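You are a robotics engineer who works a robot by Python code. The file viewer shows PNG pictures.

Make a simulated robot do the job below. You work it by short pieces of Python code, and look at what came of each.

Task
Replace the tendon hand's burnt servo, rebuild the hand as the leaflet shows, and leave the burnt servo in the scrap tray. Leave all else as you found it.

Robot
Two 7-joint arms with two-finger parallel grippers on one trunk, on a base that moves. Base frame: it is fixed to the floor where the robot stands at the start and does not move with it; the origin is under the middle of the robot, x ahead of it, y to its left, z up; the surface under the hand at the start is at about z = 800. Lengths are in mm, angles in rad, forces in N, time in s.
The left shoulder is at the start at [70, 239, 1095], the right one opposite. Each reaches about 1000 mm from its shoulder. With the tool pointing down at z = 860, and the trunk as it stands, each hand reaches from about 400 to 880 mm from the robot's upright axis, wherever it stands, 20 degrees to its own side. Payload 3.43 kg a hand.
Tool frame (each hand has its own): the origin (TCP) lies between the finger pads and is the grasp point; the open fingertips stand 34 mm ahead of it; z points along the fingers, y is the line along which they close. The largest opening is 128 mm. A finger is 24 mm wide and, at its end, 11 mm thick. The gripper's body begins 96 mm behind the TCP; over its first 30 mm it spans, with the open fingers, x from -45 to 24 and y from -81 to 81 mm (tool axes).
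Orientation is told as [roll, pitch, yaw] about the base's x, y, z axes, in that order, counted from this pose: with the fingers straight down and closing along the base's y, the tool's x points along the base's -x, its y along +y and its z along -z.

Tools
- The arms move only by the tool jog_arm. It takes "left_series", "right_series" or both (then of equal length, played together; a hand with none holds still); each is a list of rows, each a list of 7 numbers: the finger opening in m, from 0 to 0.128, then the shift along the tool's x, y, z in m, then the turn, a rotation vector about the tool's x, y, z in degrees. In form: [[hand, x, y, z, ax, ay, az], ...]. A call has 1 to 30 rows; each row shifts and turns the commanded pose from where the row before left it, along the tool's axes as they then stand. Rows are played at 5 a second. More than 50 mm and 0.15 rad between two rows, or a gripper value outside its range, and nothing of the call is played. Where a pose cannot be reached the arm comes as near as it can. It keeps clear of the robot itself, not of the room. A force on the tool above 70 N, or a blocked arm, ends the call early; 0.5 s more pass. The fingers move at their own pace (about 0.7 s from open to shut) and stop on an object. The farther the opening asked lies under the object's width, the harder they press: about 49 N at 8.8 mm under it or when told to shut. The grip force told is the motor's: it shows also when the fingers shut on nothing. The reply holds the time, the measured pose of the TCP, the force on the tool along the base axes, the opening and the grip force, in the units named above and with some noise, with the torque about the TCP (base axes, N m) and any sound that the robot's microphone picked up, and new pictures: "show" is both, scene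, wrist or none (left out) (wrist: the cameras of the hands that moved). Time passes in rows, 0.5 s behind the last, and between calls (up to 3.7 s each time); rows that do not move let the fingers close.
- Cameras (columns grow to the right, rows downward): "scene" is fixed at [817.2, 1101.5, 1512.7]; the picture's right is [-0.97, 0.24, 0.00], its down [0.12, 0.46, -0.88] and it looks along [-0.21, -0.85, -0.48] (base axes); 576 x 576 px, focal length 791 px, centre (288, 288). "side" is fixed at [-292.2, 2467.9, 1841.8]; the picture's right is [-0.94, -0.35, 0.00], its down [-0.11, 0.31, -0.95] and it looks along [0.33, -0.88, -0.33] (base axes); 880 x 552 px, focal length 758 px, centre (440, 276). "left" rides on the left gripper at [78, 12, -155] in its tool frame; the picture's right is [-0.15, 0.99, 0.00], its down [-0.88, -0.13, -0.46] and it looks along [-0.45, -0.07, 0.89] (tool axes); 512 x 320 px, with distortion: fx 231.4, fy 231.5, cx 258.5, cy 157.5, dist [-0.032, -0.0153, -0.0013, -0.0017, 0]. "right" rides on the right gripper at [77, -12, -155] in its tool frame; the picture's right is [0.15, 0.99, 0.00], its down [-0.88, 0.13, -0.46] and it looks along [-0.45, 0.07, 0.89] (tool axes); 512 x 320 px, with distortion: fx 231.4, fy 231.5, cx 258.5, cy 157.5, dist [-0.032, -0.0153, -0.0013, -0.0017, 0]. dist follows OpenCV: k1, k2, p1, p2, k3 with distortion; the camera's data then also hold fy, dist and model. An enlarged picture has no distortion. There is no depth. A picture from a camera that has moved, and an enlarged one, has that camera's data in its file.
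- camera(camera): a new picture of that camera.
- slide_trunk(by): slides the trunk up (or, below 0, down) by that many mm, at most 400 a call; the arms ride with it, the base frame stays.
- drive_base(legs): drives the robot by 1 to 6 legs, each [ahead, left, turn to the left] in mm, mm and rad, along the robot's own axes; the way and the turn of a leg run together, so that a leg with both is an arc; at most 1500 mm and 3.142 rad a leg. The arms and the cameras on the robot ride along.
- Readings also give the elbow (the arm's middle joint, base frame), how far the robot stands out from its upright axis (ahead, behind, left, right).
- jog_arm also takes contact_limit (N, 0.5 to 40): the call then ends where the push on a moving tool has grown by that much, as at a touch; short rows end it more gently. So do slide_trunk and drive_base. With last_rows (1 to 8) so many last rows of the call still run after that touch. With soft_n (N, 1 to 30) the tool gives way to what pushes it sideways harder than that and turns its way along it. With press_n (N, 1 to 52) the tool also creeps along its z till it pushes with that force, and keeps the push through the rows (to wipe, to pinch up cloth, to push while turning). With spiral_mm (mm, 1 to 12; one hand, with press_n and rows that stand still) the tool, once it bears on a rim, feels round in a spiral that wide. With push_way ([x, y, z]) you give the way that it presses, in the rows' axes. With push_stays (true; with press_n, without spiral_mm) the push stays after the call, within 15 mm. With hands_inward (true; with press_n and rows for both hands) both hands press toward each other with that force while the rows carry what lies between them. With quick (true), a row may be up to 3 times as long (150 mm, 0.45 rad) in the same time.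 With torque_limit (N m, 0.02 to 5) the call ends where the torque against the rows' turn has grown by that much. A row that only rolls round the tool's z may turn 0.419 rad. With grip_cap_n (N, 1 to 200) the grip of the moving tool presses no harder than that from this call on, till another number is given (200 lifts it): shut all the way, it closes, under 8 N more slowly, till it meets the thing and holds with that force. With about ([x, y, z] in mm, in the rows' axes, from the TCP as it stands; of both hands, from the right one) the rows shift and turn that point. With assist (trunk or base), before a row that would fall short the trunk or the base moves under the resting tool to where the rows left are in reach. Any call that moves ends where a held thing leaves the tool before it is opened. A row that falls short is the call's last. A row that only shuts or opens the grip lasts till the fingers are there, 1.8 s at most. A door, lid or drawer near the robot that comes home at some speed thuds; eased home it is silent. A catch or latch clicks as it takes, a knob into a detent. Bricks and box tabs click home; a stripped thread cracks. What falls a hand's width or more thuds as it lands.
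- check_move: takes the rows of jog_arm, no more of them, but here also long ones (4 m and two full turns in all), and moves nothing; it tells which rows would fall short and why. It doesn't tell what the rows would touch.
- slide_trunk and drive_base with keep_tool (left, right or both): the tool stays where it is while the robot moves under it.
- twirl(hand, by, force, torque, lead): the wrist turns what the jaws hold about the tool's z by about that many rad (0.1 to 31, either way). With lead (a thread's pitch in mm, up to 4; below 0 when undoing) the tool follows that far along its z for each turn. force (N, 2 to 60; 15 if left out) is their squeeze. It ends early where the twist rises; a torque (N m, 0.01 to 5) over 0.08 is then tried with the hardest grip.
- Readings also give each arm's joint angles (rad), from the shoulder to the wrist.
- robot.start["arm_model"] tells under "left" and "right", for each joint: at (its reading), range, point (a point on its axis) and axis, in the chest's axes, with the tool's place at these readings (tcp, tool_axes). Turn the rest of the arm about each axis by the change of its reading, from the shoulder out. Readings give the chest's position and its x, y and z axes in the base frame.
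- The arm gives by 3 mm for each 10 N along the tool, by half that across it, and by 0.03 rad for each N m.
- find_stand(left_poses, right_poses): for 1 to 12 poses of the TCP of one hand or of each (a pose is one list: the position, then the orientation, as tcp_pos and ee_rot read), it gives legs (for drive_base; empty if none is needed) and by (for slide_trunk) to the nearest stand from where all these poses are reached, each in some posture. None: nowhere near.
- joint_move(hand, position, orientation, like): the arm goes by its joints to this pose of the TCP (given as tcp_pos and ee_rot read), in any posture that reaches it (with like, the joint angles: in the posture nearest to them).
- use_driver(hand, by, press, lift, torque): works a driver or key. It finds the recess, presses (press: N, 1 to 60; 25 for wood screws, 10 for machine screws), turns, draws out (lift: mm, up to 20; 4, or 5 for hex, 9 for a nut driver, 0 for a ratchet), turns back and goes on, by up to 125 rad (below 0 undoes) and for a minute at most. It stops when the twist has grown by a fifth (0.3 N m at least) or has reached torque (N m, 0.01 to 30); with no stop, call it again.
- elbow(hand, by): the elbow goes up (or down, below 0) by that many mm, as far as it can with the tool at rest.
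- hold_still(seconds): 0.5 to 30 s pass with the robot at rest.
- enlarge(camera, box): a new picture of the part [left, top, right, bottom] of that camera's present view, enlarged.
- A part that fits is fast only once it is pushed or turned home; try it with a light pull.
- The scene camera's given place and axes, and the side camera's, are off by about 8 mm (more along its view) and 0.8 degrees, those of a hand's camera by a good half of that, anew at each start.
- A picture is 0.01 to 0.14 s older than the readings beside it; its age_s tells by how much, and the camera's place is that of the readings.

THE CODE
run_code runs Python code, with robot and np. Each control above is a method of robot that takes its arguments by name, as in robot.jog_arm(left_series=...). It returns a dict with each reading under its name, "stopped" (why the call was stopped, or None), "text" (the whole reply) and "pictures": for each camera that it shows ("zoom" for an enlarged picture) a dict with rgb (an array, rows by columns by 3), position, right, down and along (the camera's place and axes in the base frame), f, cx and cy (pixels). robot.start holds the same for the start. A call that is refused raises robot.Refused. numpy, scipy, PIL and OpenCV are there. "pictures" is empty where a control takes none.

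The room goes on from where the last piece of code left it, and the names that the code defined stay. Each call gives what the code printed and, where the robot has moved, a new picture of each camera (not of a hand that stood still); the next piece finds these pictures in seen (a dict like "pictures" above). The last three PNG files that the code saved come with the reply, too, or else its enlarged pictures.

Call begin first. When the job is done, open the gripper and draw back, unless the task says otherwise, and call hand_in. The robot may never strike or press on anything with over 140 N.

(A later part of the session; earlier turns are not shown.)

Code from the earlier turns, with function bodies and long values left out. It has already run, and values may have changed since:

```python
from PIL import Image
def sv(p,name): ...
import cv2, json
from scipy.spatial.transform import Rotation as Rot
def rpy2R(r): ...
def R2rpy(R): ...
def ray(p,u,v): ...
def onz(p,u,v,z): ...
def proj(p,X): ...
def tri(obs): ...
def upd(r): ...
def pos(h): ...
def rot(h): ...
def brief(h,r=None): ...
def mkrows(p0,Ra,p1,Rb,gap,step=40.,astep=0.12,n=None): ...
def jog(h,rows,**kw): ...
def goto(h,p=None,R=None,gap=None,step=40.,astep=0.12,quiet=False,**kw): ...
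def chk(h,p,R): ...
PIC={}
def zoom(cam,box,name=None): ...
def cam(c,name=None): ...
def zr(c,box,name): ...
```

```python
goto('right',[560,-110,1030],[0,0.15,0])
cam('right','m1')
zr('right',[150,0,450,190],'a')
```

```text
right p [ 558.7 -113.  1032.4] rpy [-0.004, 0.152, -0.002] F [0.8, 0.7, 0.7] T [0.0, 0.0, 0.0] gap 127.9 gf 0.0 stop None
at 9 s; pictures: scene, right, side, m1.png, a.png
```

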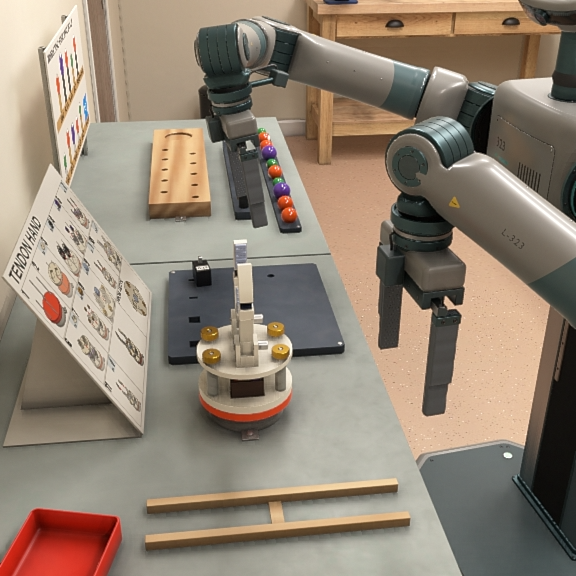

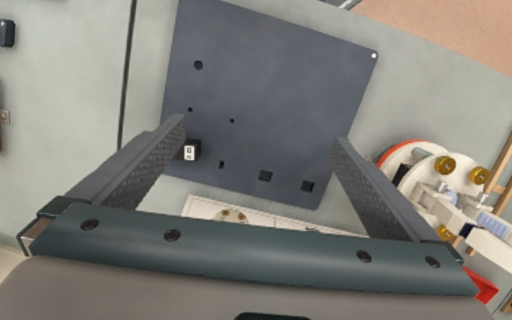

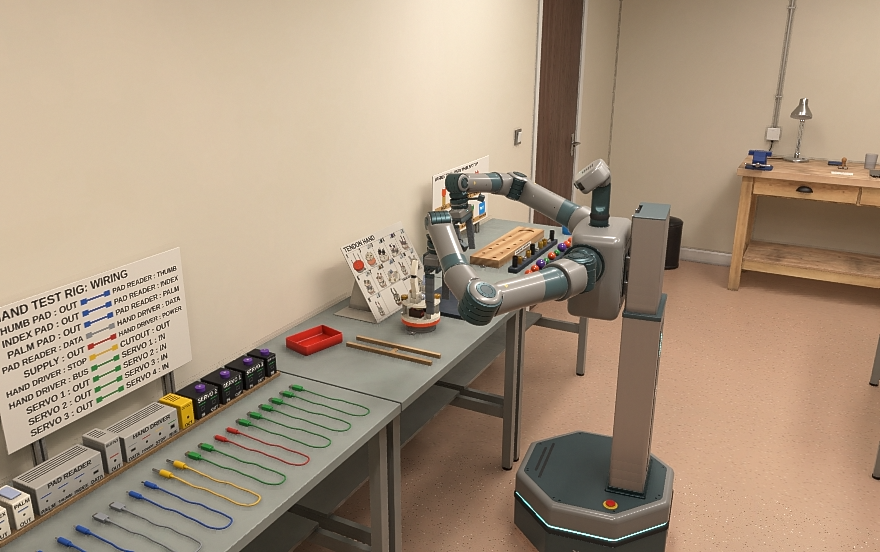

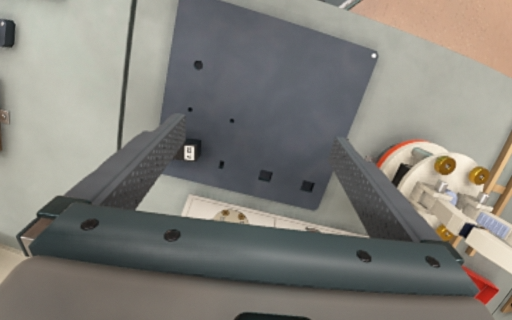

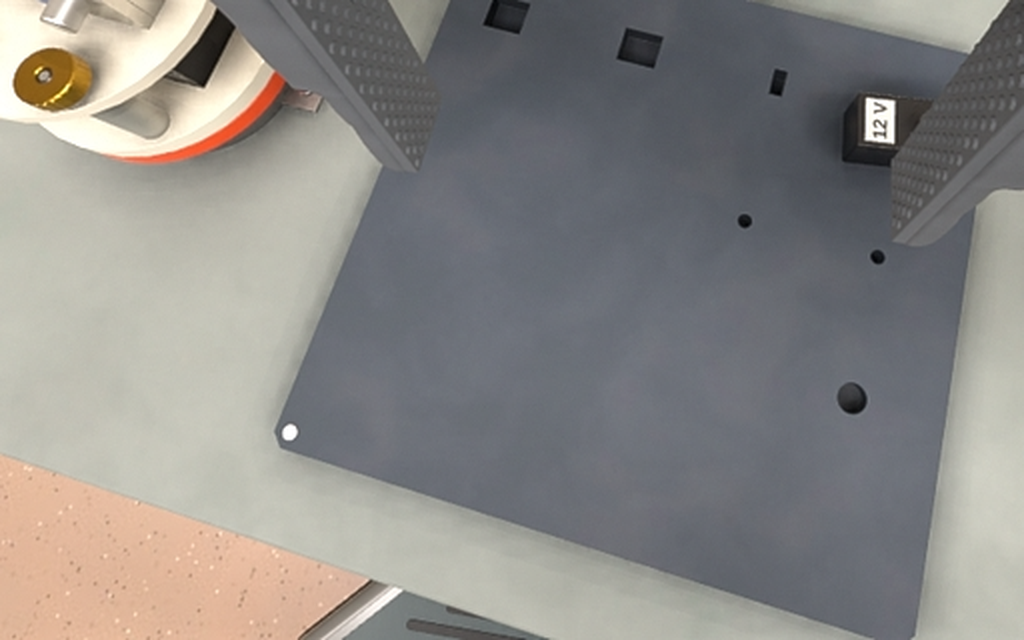

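```python
import time
for i in range(4):
    r=robot.camera(camera='right'); p=r['pictures']['right']
    print(r.keys() if i==0 else '', r.get('right_tcp_pos'), r.get('right_ee_rot'), p['position'].tolist(), p['along'].tolist())
for i in range(4):
    r=upd(robot.hold_still(seconds=0.5)); print(r['right_tcp_pos'],r['right_ee_rot'],r['t'])
print(r['text'])
chk('left',[560,200,1080],[0,-0.7,0])
```

```text
dict_keys(['stopped', 'text', 'taken', 'pictures']) None None [505.4, -123.2, 1197.8] [0.3088, 0.0619, -0.9491]
 None None [505.4, -123.2, 1197.8] [0.3088, 0.0619, -0.9491]
 None None [505.4, -123.2, 1197.8] [0.3088, 0.0619, -0.9491]
 None None [505.4, -123.2, 1197.8] [0.3088, 0.0619, -0.9491]
[558.1, -111.9, 1031.5] [-0.004, 0.152, -0.002] 9.0
[558.1, -111.9, 1031.5] [-0.004, 0.152, -0.002] 9.5
[558.1, -111.9, 1031.5] [-0.004, 0.152, -0.002] 10.0
[558.1, -111.9, 1031.6] [-0.004, 0.152, -0.002] 10.6
t: 10.6
left_tcp_pos: [475.5, 398.2, 1016.9]
left_ee_rot: [-0.003, 0.002, 0.0]
left_contact_force: [-0.4, -0.4, -0.9]
left_mean force: [-0.03, -0.21, 0.3]
left_wrist_torque: [0.03, -0.03, 0.02]
left_finger_gap: 128.0
left_finger_force: 0.0
left_joint angles: [1.548, 1.159, -1.052, 2.047, 1.805, -2.012, 0.939]
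left_elbow: [267.0, 622.7, 1105.1]
right_tcp_pos: [558.1, -111.9, 1031.6]
right_ee_rot: [-0.004, 0.152, -0.002]
right_contact_force: [0.3, -0.8, 0.5]
right_mean force: [-0.13, 0.09, -0.24]
right_wrist_torque: [0.0, -0.02, 0.0]
right_finger_gap: 127.9
right_finger_force: 0.0
right_joint angles: [1.857, 0.492, -1.518, 1.682, -1.154, 1.777, -1.892]
right_elbow: [447.5, -409.7, 1205.7]
trunk travel left (down, up): [-575.0, 365.0]
robot x, y, heading: [0.1, 1.3, -0.002]
stands out: [650.0, 299.0, 704.0, 482.0]
chest position: [4.4, 0.9, 1093.3]
chest axes: [[1.0, 0.0, -0.0039], [0.0, 1.0, -0.0011], [0.0039, 0.0011, 1.0]]
every row is in reach
at 11 s; pictures: scene, side
```

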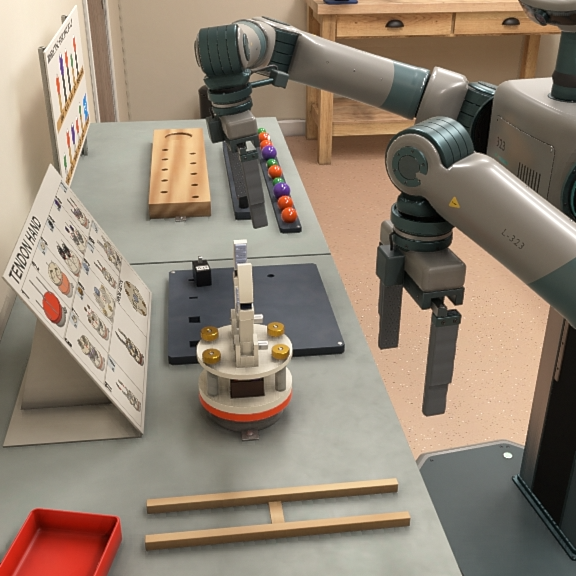

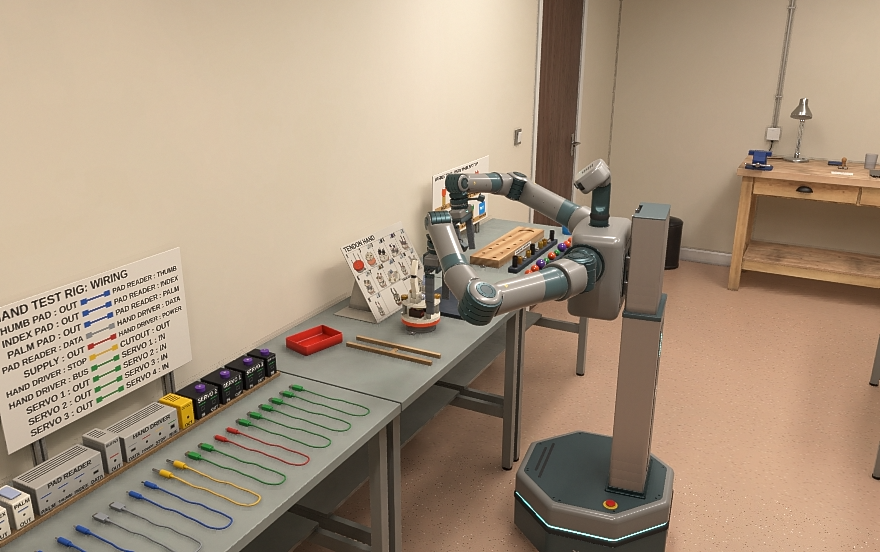

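```python
from scipy.optimize import least_squares
from scipy import ndimage as ndi
CAL={'left':np.zeros(6),'right':np.zeros(6),'scene':np.zeros(6),'side':np.zeros(6)}
def fix(p,c,cal=None):
    cal=CAL[c] if cal is None else cal
    q=dict(p); Rc=np.array([p['right'],p['down'],p['along']],float).T
    U,_,Vt=np.linalg.svd(Rc); Rc=U@Vt
    q['position']=np.array(p['position'],float)+Rc@cal[:3]
    Rn=Rc@Rot.from_rotvec(cal[3:]).as_matrix()
    q['right'],q['down'],q['along']=Rn.T
    return q
def settle(t=0.6): return upd(robot.hold_still(seconds=t))
def blob(c,X,dark,size,full=None,half=16):
    full=full or cam(c); u,v=proj(fix(full,c),X)
    H,W=full['rgb'].shape[:2]
    if not(half*1.6<u<W-half*1.6 and half<v<H-half): return None
    p=zoom(c,[u-half*1.6,v-half,u+half*1.6,v+half])
    g=cv2.GaussianBlur(p['rgb'].astype(np.float32).mean(2),(0,0),1.5)
    u0,v0=proj(fix(p,c),X); dist=np.linalg.norm(np.array(X)-p['position']); rad=size/2*p['f']/dist
    bg=cv2.medianBlur(g.astype(np.uint8),int(rad*3)*2+1).astype(np.float32)
    d=(bg-g) if dark else (g-bg)
    yy,xx=np.mgrid[:g.shape[0],:g.shape[1]]
    near=np.hypot(xx-u0,yy-v0)<9*p['f']/dist
    ds=cv2.GaussianBlur(d,(0,0),rad/2); k=np.argmax(np.where(near,ds,-1e9)); pk=ds.ravel()[k]
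    if pk<20: return None
    lab,n=ndi.label(d>pk*0.5); l=lab.ravel()[k]
    if l==0: return None
    m=ndi.binary_fill_holes(lab==l); a=m.sum()/(np.pi*rad*rad)
    if not .3<a<2.2: return None
    return p,float(xx[m].mean()+.5),float(yy[m].mean()+.5),a
m1=PIC['m1']
FE={'s1':(onz(m1,374,56,812),False,6),'h1':(onz(m1,190,109.5,812),True,7),'h2':(onz(m1,232,120.5,812),True,7),'h3':(onz(m1,198.5,65,812),True,14),'s2':(onz(PIC['b'],168,76,812),False,6)}
print(FE)
OBS={'right':[],'left':[]}
def collect(c,FE):
    settle(); full=cam(c); got=[]
    for k,(X,dark,size) in FE.items():
        b=blob(c,X,dark,size,full)
        if b: OBS[c].append((k,b[0],b[1],b[2])); got.append((k,round(b[3],2),onz(fix(b[0],c),b[1],b[2],X[2]).round(1)[:2].tolist()))
    print(got)
collect('right',FE)
for p,r in [([600,-200,960],[0,0,0]),([600,-200,960],[0,0,0.7]),([620,-200,960],[0,0,-0.7]),([640,-160,980],[0.35,0,0])]:
    goto('right',p,r); collect('right',FE)
```

```text
{'s1': (array([440.16,  58.62, 812.  ]), False, 6), 'h1': (array([ 564.1 , -220.92,  812.  ]), True, 7), 'h2': (array([ 572.66, -150.9 ,  812.  ]), True, 7), 'h3': (array([ 493.84, -211.57,  812.  ]), True, 14), 's2': (array([ 676.26, -272.99,  812.  ]), False, 6)}
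[('s1', np.float64(1.94), [440.6, 59.3]), ('h1', np.float64(1.23), [565.2, -219.8]), ('h2', np.float64(1.11), [574.3, -149.7]), ('h3', np.float64(1.38), [495.1, -211.0])]
right p [ 603.4 -198.4  958.8] rpy [0.008, 0.003, -0.004] F [-0.4, -0.6, -0.1] T [-0.04, -0.04, -0.01] gap 127.9 gf 0.0 stop None
[('h1', np.float64(1.35), [566.6, -219.6]), ('h2', np.float64(1.32), [575.7, -148.6]), ('s2', np.float64(1.27), [680.6, -272.2])]
right p [ 599.5 -202.2  960.7] rpy [-0.001, 0.002, 0.703] F [0.3, 1.0, -0.1] T [0.01, 0.03, -0.04] gap 127.9 gf 0.2 stop None
[('s1', np.float64(1.84), [437.9, 64.7]), ('h1', np.float64(1.38), [564.9, -219.0]), ('h2', np.float64(1.18), [573.9, -148.0]), ('h3', np.float64(1.43), [493.2, -209.6]), ('s2', np.float64(1.57), [678.7, -271.5])]
right p [ 618.6 -197.8  962.7] rpy [0.0, 0.002, -0.702] F [0.3, 0.6, 0.7] T [-0.02, 0.02, 0.03] gap 127.9 gf 0.2 stop None
[('h1', np.float64(1.33), [568.3, -219.6]), ('h2', np.float64(1.49), [577.3, -149.1]), ('h3', np.float64(1.56), [497.1, -210.8]), ('s2', np.float64(1.17), [681.7, -272.2])]
right p [ 641.2 -161.6  979.4] rpy [0.345, -0.004, 0.003] F [-0.2, -0.3, 0.7] T [0.04, -0.06, 0.02] gap 127.9 gf 0.1 stop None
[('h1', np.float64(2.05), [565.2, -219.6]), ('h2', np.float64(1.58), [574.1, -148.6]), ('s2', np.float64(1.94), [679.0, -271.9])]
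at 22 s; pictures: scene, right, side, 071_zoom.png, 072_zoom.png, 073_zoom.png
```

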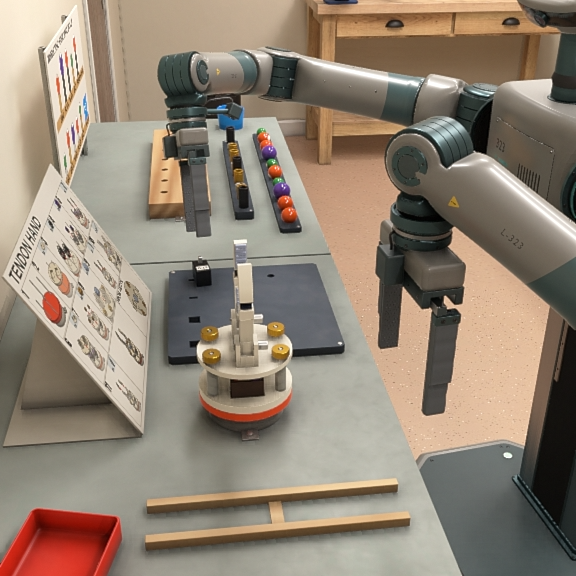

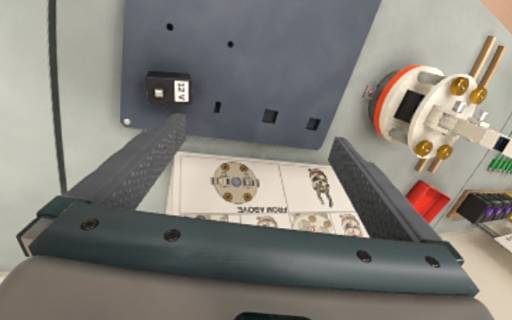

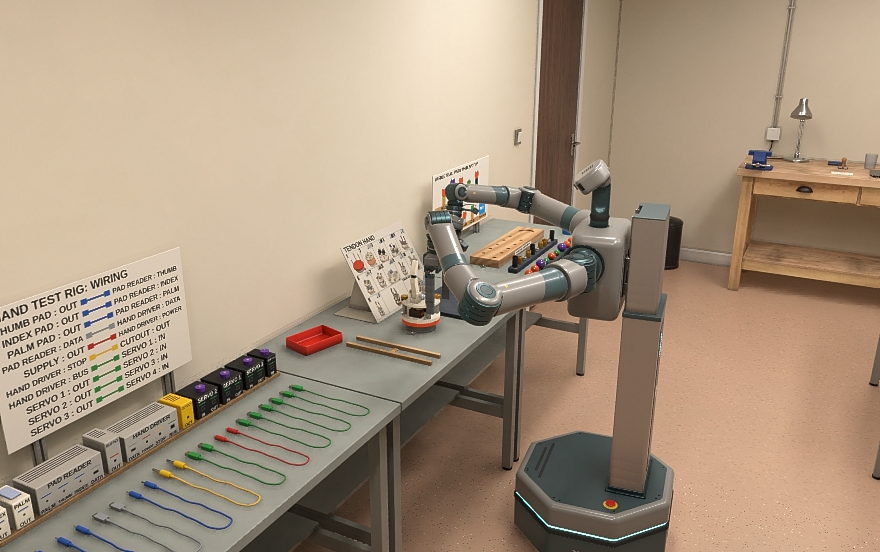

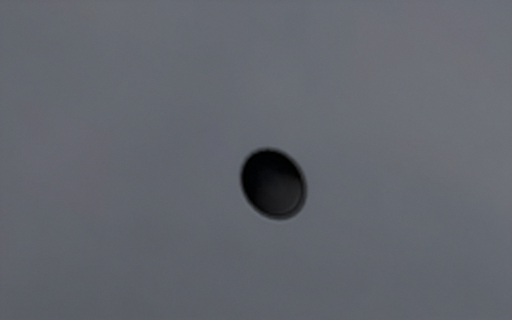

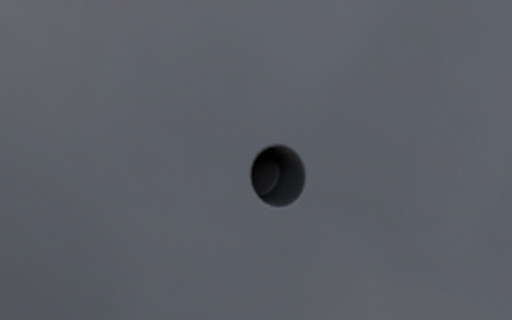

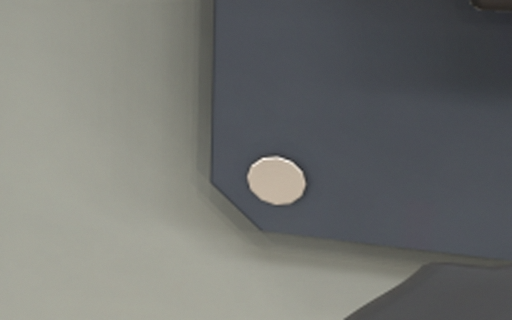

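```python
for p,r in [([600,-260,980],[-0.4,0,0]),([650,-200,960],[0,-0.45,0]),([540,-200,960],[0,0.35,0]),([560,-200,930],[0,0,1.4]),([560,-200,900],[0,0,0.3]),([600,-200,930],[0,0,-1.3]),([600,-100,1060],[0,0,-0.1])]:
    goto('right',p,r); collect('right',FE)
def solvecal(c,FE,fixed=None):
    keys=sorted({o[0] for o in OBS[c]})
    def res(x):
        out=[]
        for k,p,u,v in OBS[c]:
            i=keys.index(k);X=x[6+3*i:9+3*i];q=fix(p,c,np.r_[x[:3],x[3:6]/1000]);o,d=ray(q,u,v)
            w=X-o; e=w-d*(w@d); out+=[e@q['right'],e@q['down']]
        out+=list(x[:3]/50)+list(x[3:6]/100)
        return np.array(out)
    x0=np.r_[np.zeros(6),np.concatenate([FE[k][0] for k in keys])]
    s=least_squares(res,x0,loss='soft_l1',f_scale=0.3)
    e=s.fun[:-6].reshape(-1,2); sig=np.sqrt((e**2).mean())
    cov=np.linalg.inv(s.jac.T@s.jac)*sig**2
    print('cal',s.x[:6],'+-',np.sqrt(np.diag(cov))[:6],'rms',sig)
    print([(o[0],np.round(np.linalg.norm(a),2).item()) for o,a in zip(OBS[c],e)])
    pts={k:s.x[6+3*i:9+3*i] for i,k in enumerate(keys)}; print(pts)
    return np.r_[s.x[:3],s.x[3:6]/1000],pts
calR,ptsR=solvecal('right',FE)
```

```text
right p [ 600.7 -260.5  982. ] rpy [-0.399, -0.002, -0.005] F [-0.2, 0.2, 0.2] T [-0.02, -0.04, -0.01] gap 127.9 gf 0.0 stop None
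[('h1', np.float64(1.48), [566.9, -219.6]), ('h2', np.float64(1.87), [576.0, -148.9]), ('h3', np.float64(2.06), [496.1, -210.6]), ('s2', np.float64(1.2), [680.5, -272.0])]
right p [ 649.4 -198.3  959.2] rpy [0.002, -0.448, 0.0] F [0.7, 0.1, -0.6] T [-0.01, 0.02, 0.02] gap 127.9 gf 0.1 stop None
[('s2', np.float64(1.4), [679.8, -271.5])]
right p [ 539.1 -200.2  958.2] rpy [0.0, 0.345, -0.001] F [0.0, -0.4, 0.2] T [-0.02, 0.02, -0.01] gap 127.9 gf 0.0 stop None
[('s1', np.float64(2.11), [441.3, 63.1]), ('h1', np.float64(1.13), [566.6, -219.0]), ('h2', np.float64(1.14), [575.9, -148.5]), ('h3', np.float64(1.16), [496.1, -209.9])]
right p [ 553.5 -200.8  936.7] rpy [0.046, 0.073, 1.086] F [-0.4, -0.5, -0.6] T [0.04, -0.06, 0.01] gap 127.9 gf 0.1 stop None
[('s1', np.float64(1.78), [446.6, 50.2]), ('h1', np.float64(1.23), [565.3, -222.4]), ('h2', np.float64(1.07), [574.4, -151.9]), ('h3', np.float64(1.24), [494.6, -213.3]), ('s2', np.float64(1.91), [678.5, -274.9])]
right p [ 560.7 -199.7  900.5] rpy [-0.004, 0.004, 0.297] F [-0.1, -0.7, 0.2] T [0.01, -0.01, 0.01] gap 127.9 gf 0.0 stop None
[('h1', np.float64(1.15), [566.3, -219.9]), ('h2', np.float64(1.07), [575.4, -148.9]), ('h3', np.float64(1.44), [495.4, -210.9]), ('s2', np.float64(1.34), [679.8, -272.4])]
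right p [ 601.2 -199.6  930.2] rpy [-0.004, -0.003, -1.298] F [0.2, 0.3, -0.2] T [-0.01, -0.03, 0.0] gap 127.9 gf 0.1 stop None
[('h1', np.float64(1.17), [567.9, -221.6]), ('h2', np.float64(1.4), [577.0, -151.0]), ('h3', np.float64(1.23), [496.8, -212.7]), ('s2', np.float64(1.13), [681.7, -274.9])]
right p [ 600.2 -100.5 1060.1] rpy [0.005, -0.002, -0.1] F [1.0, 0.2, -0.3] T [0.04, -0.01, 0.0] gap 127.9 gf 0.1 stop None
[('h1', np.float64(1.49), [565.2, -220.4]), ('h2', np.float64(1.33), [574.4, -150.2]), ('h3', np.float64(1.81), [494.9, -211.5])]
cal [-1.03 -0.61  0.57 -3.27 -2.99 -7.51] +- [2.6  2.15 1.39 5.86 7.8  3.72] rms 1.0516186360250792
[('s1', 0.35), ('h1', 0.49), ('h2', 0.37), ('h3', 0.38), ('h1', 0.34), ('h2', 0.36), ('s2', 0.65), ('s1', 0.46), ('h1', 1.11), ('h2', 1.19), ('h3', 1.23), ('s2', 1.23), ('h1', 0.67), ('h2', 0.68), ('h3', 0.28), ('s2', 0.52), ('h1', 0.22), ('h2', 0.2), ('s2', 0.17), ('h1', 0.34), ('h2', 0.31), ('h3', 0.54), ('s2', 0.15), ('s2', 0.37), ('s1', 0.28), ('h1', 1.18), ('h2', 1.0), ('h3', 1.05), ('s1', 8.48), ('h1', 1.28), ('h2', 1.64), ('h3', 1.7), ('s2', 0.93), ('h1', 0.29), ('h2', 0.32), ('h3', 0.28), ('s2', 0.44), ('h1', 0.71), ('h2', 0.52), ('h3', 0.79), ('s2', 1.03), ('h1', 0.74), ('h2', 0.81), ('h3', 0.59)]
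{'h1': array([ 566.89, -221.87,  815.12]), 'h2': array([ 575.34, -152.05,  815.69]), 'h3': array([ 496.98, -213.22,  816.1 ]), 's1': array([442.79,  51.55, 819.99]), 's2': array([ 679.51, -273.28,  815.58])}
at 42 s; pictures: scene, right, side, 121_zoom.png, 122_zoom.png, 123_zoom.png
```

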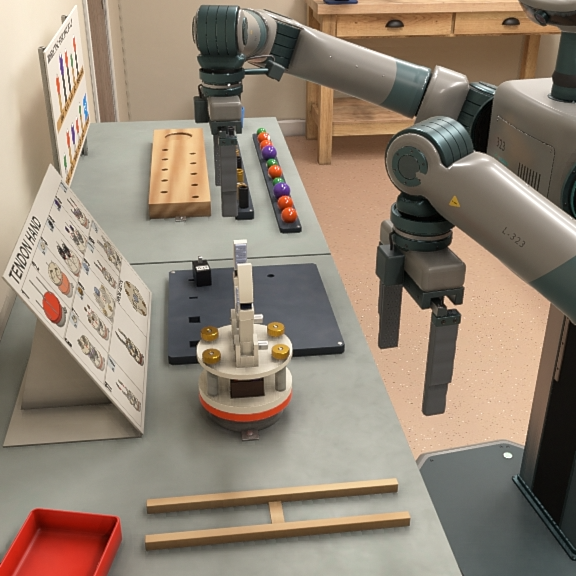

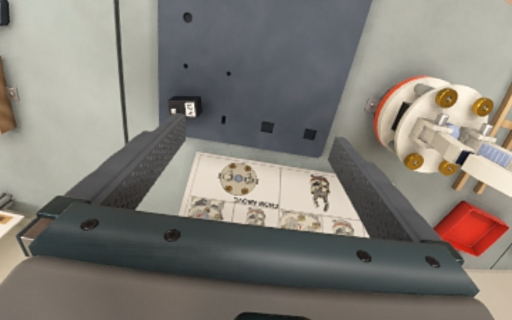

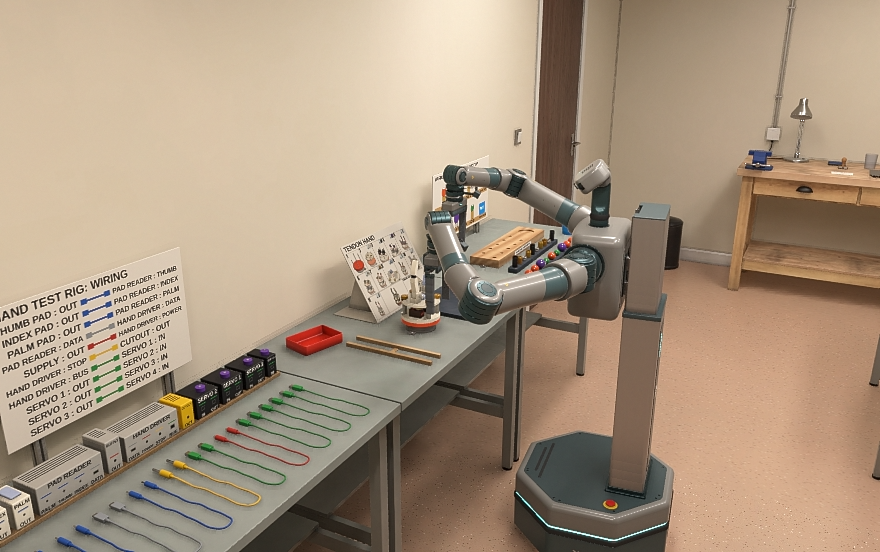

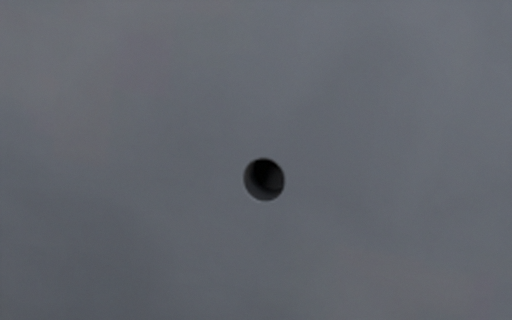

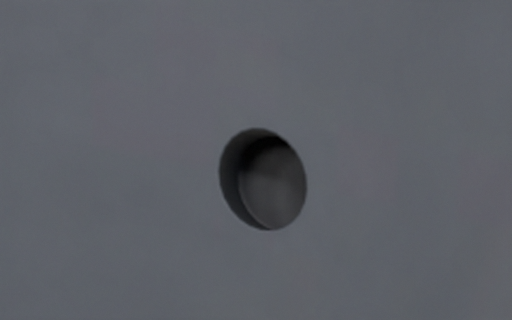

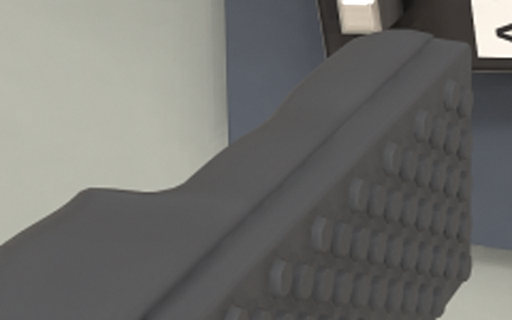

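```python
ALL=list(OBS['right'])
OBS['right']=[o for i,o in enumerate(ALL) if o[0]!='s1' and not 28<=i<=32]
calR,ptsR=solvecal('right',FE)
OBS['right']=[o for i,o in enumerate(ALL) if not 28<=i<=32]
calR2,ptsR2=solvecal('right',FE)
for i,(k,p,u,v) in enumerate(ALL):
    print(i,k,onz(fix(p,'right',calR),u,v,ptsR['h1'][2])-(ptsR[k] if k in ptsR else ptsR2[k]))
```

```text
cal [-1.92 -1.06  0.22 -1.97  0.52 -6.22] +- [1.02 0.91 0.56 2.57 3.23 1.6 ] rms 0.40665164965465656
[('h1', 0.6), ('h2', 0.54), ('h3', 0.22), ('h1', 0.36), ('h2', 0.27), ('s2', 0.56), ('h1', 0.55), ('h2', 0.62), ('h3', 0.58), ('s2', 0.68), ('h1', 0.95), ('h2', 0.88), ('h3', 0.57), ('s2', 0.95), ('h1', 0.32), ('h2', 0.39), ('s2', 0.32), ('h1', 0.34), ('h2', 0.26), ('h3', 0.65), ('s2', 0.16), ('s2', 0.39), ('h1', 1.04), ('h2', 0.89), ('h3', 0.87), ('h1', 0.32), ('h2', 0.38), ('h3', 0.78), ('s2', 0.28), ('h1', 0.18), ('h2', 0.16), ('h3', 0.17), ('s2', 0.24), ('h1', 0.65), ('h2', 0.82), ('h3', 0.59)]
{'h1': array([ 566.11, -221.68,  814.02]), 'h2': array([ 574.63, -151.59,  814.76]), 'h3': array([ 495.89, -212.87,  815.2 ]), 's2': array([ 678.91, -273.16,  814.78])}
cal [-1.57 -1.19  0.34 -2.64 -0.73 -6.31] +- [0.92 0.84 0.55 2.37 2.87 1.47] rms 0.395264271354622
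[('s1', 0.22), ('h1', 0.53), ('h2', 0.5), ('h3', 0.2), ('h1', 0.37), ('h2', 0.29), ('s2', 0.59), ('s1', 0.17), ('h1', 0.6), ('h2', 0.67), ('h3', 0.55), ('s2', 0.72), ('h1', 0.94), ('h2', 0.89), ('h3', 0.57), ('s2', 0.9), ('h1', 0.29), ('h2', 0.33), ('s2', 0.31), ('h1', 0.42), ('h2', 0.33), ('h3', 0.74), ('s2', 0.24), ('s2', 0.38), ('s1', 0.45), ('h1', 1.0), ('h2', 0.86), ('h3', 0.8), ('h1', 0.27), ('h2', 0.37), ('h3', 0.76), ('s2', 0.3), ('h1', 0.2), ('h2', 0.18), ('h3', 0.2), ('s2', 0.31), ('h1', 0.68), ('h2', 0.82), ('h3', 0.61)]
{'h1': array([ 566.18, -221.67,  814.25]), 'h2': array([ 574.71, -151.67,  814.94]), 'h3': array([ 496.06, -212.83,  815.55]), 's1': array([441.92,  51.51, 821.08]), 's2': array([ 678.9 , -273.15,  814.96])}
0 s1 [-1.73  3.52 -7.05]
1 h1 [-0.48  0.4   0.  ]
2 h2 [-0.42 -0.02 -0.73]
3 h3 [-0.03 -0.03 -1.17]
4 h1 [ 0.3  -0.22  0.  ]
5 h2 [ 0.41  0.13 -0.73]
6 s2 [ 1.   -0.33 -0.76]
7 s1 [-2.93  7.45 -7.05]
8 h1 [0.19 0.55 0.  ]
9 h2 [ 0.22  0.91 -0.73]
10 h3 [-0.65  0.61 -1.17]
11 s2 [ 0.72  0.58 -0.76]
12 h1 [0.83 0.54 0.  ]
13 h2 [ 0.87  0.41 -0.73]
14 h3 [ 0.36  0.1  -1.17]
15 s2 [ 0.94  0.45 -0.76]
16 h1 [-0.28 -0.28  0.  ]
17 h2 [-0.29 -0.11 -0.73]
18 s2 [-0.05 -0.07 -0.76]
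19 h1 [ 0.02 -0.35  0.  ]
20 h2 [ 0.05 -0.13 -0.73]
21 h3 [-0.2  -0.66 -1.17]
22 s2 [ 0.49 -0.28 -0.76]
23 s2 [ 0.01 -0.22 -0.76]
24 s1 [-1.68  6.82 -7.05]
25 h1 [0.22 1.02 0.  ]
26 h2 [ 0.44  1.01 -0.73]
27 h3 [ 0.33  0.78 -1.17]
28 s1 [ 5.91 -5.77 -7.05]
29 h1 [ 0.9  -2.05  0.  ]
30 h2 [ 0.99 -2.22 -0.73]
31 h3 [ 1.1  -2.26 -1.17]
32 s2 [ 0.7  -1.92 -0.76]
33 h1 [ 0.05 -0.32  0.  ]
34 h2 [ 0.18 -0.15 -0.73]
35 h3 [ 0.07 -0.68 -1.17]
36 s2 [ 0.25 -0.18 -0.76]
37 h1 [-0.15  0.12  0.  ]
38 h2 [ 0.    0.11 -0.73]
39 h3 [-0.48 -0.28 -1.17]
40 s2 [ 0.16 -0.59 -0.76]
41 h1 [-0.39 -0.63  0.  ]
42 h2 [-0.17 -0.88 -0.73]
43 h3 [-0.12 -0.95 -1.17]
at 42 s; pictures: none, as the robot has not moved
```

```python
CAL['right']=calR2
def shot(c,X,half,name,scale=2,flip=False):
    full=cam(c); u,v=proj(fix(full,c),X); H,W=full['rgb'].shape[:2]
    f=full['f']; d=np.linalg.norm(np.array(X)-full['position']); hh=half*f/d; hw=hh*W/H
    u=np.clip(u,hw,W-hw); v=np.clip(v,hh,H-hh)
    p=zoom(c,[max(0,u-hw),max(0,v-hh),min(W,u+hw),min(H,v+hh)])
    im=cv2.resize(p['rgb'],None,fx=scale,fy=scale,interpolation=cv2.INTER_CUBIC)
    q=fix(p,c); q['rgb']=im; q['f']=p['f']*scale; q['cx']=p['cx']*scale; q['cy']=p['cy']*scale
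    if 'fy' in q: q['fy']=p['fy']*scale
    q['tcp']={h:(pos(h),rot(h)) for h in('left','right')}
    PIC[name]=q; Image.fromarray(im).save(name+'.png'); return q
chk('right',[520,150,1060],[0,-0.6,0])
goto('right',[480,-50,1080],[0,-0.3,0])
goto('right',[520,150,1060],[0,-0.6,0]); settle()
shot('right',[637,172,900],90,'v1')
shot('right',[637,172,1000],90,'v1b')
```

```text
every row is in reach
right p [ 479.1  -50.3 1078.7] rpy [-0.003, -0.305, 0.0] F [0.0, -0.9, -0.3] T [-0.02, 0.02, 0.02] gap 127.9 gf 0.1 stop None
right p [ 522.3  151.3 1060.4] rpy [-0.002, -0.603, -0.001] F [0.8, 0.2, -1.1] T [-0.01, -0.01, 0.04] gap 127.9 gf 0.0 stop None
at 46 s; pictures: scene, right, side, v1.png, v1b.png
```

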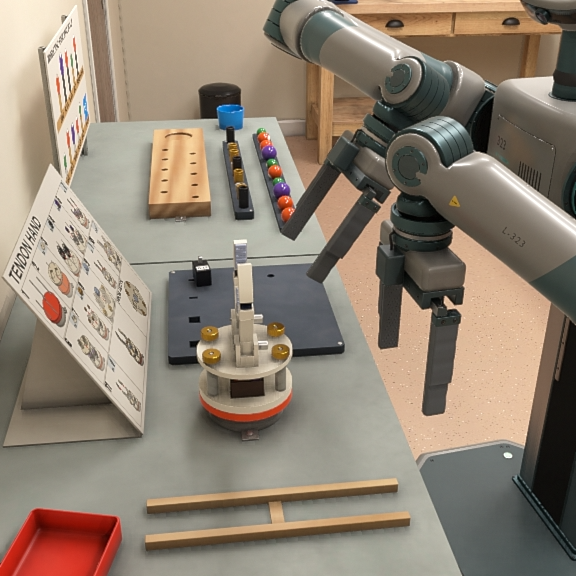

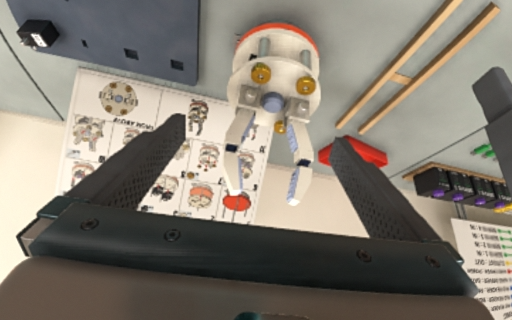

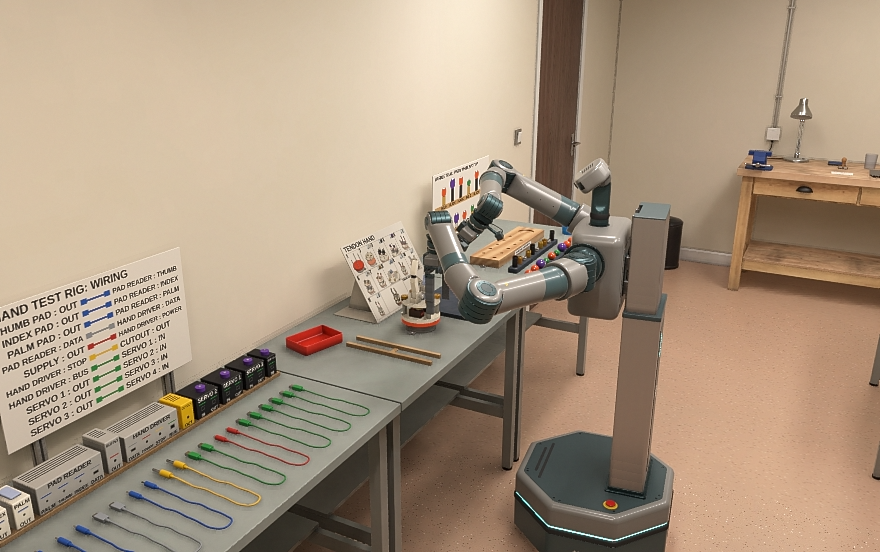

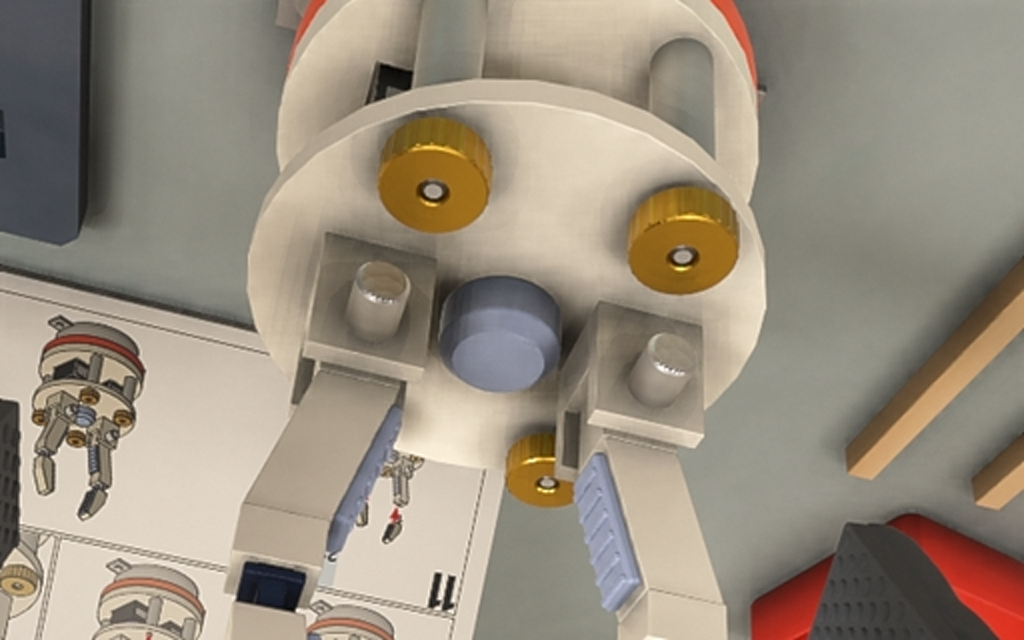

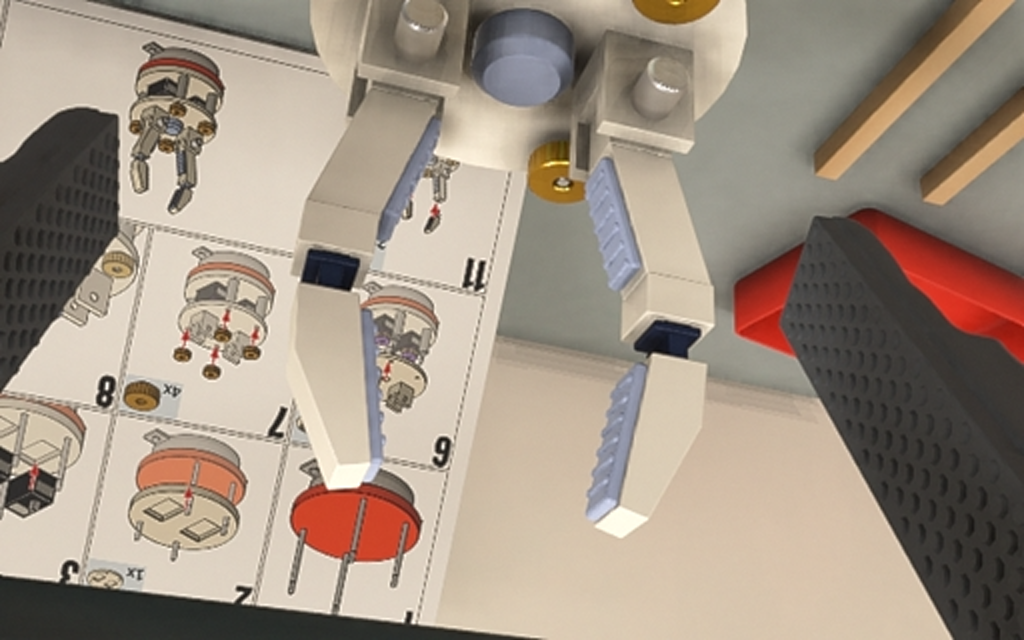

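```python
goto('left',[480,520,1050],[0,0,0])
goto('right',[520,150,1140],[0,-0.3,0])
goto('right',[690,172,1130],[0,0,-0.12]); settle()
shot('right',[637,172,915],75,'v2')
goto('right',[520,150,1140],[0,-0.3,0])
chk('right',[520,180,940],[0,-1.15,-0.12])
```

```text
left p [ 481.5  519.6 1051.5] rpy [-0.003, 0.002, 0.001] F [-0.1, 0.3, 0.0] T [-0.01, -0.01, 0.0] gap 128.0 gf 0.0 stop None
right p [ 520.   148.2 1138.6] rpy [0.006, -0.296, -0.001] F [0.2, -0.6, -0.1] T [-0.01, 0.03, 0.01] gap 127.9 gf 0.0 stop None
right p [ 667.7  171.2 1132.4] rpy [0.001, -0.039, -0.103] F [0.6, 0.2, 0.7] T [-0.02, 0.01, 0.02] gap 127.9 gf 0.1 stop None
right p [ 516.9  150.5 1139.2] rpy [-0.002, -0.306, 0.004] F [0.4, 0.0, 0.8] T [0.02, -0.01, 0.01] gap 127.9 gf 0.0 stop None
every row is in reach
at 53 s; pictures: scene, right, left, side, v2.png
```

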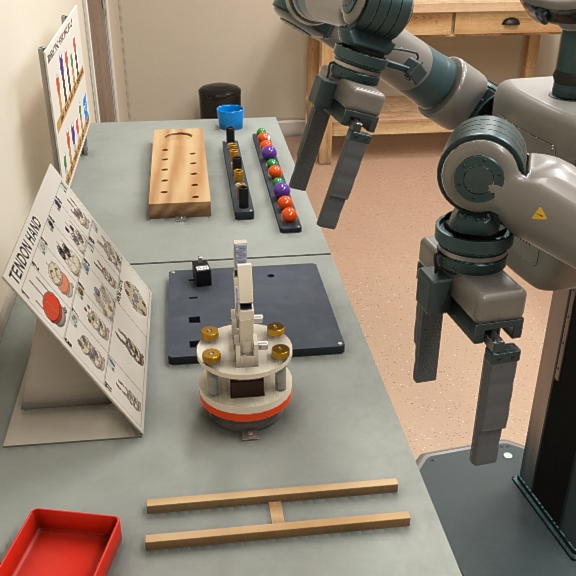

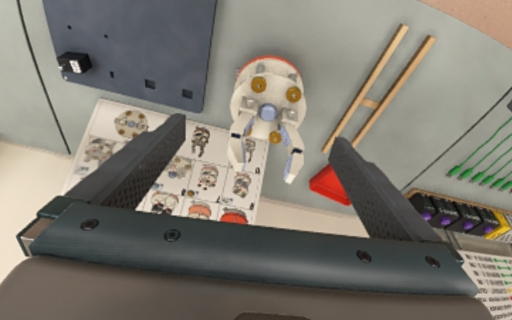

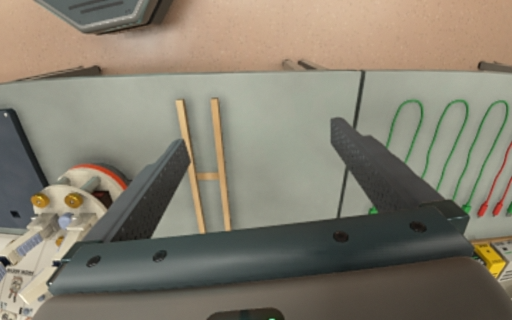

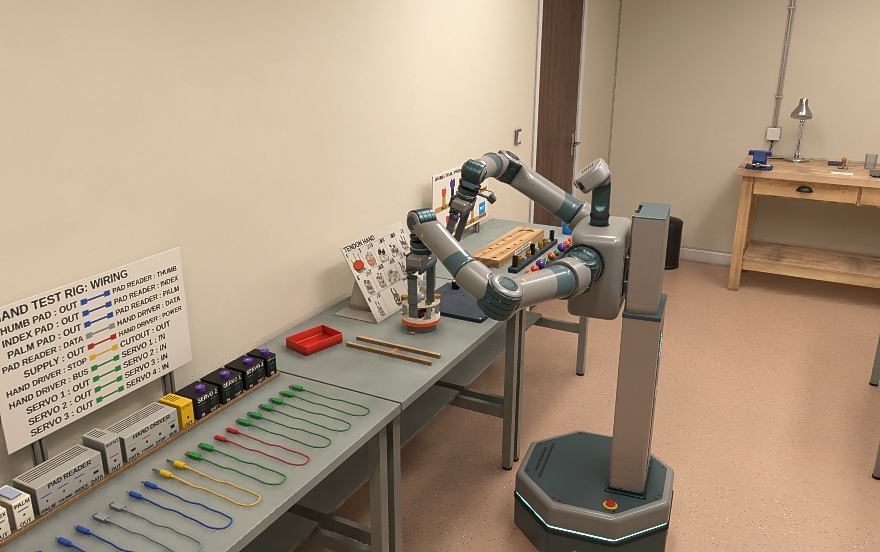

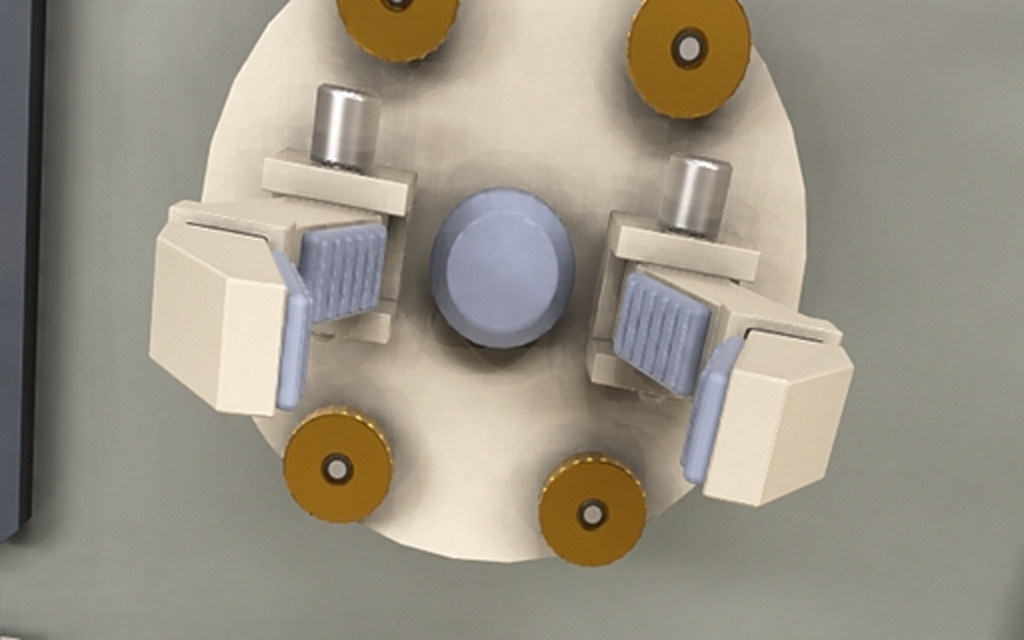

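```python
goto('right',[490,180,1050],[0,-0.8,-0.12])
goto('right',[500,190,940],[0,-1.15,-0.12]); settle()
shot('right',[637,172,885],55,'v3')
shot('right',[637,172,980],80,'v3b')
```

```text
right p [ 491.4  177.4 1048.7] rpy [0.0, -0.795, -0.119] F [-0.1, 0.7, -0.6] T [-0.02, 0.0, -0.02] gap 127.9 gf 0.1 stop None
right p [498.7 191.1 941.1] rpy [0.003, -1.152, -0.125] F [-0.4, -1.1, 0.4] T [0.02, -0.01, -0.01] gap 127.9 gf 0.1 stop None
at 58 s; pictures: scene, right, side, v3.png, v3b.png
```

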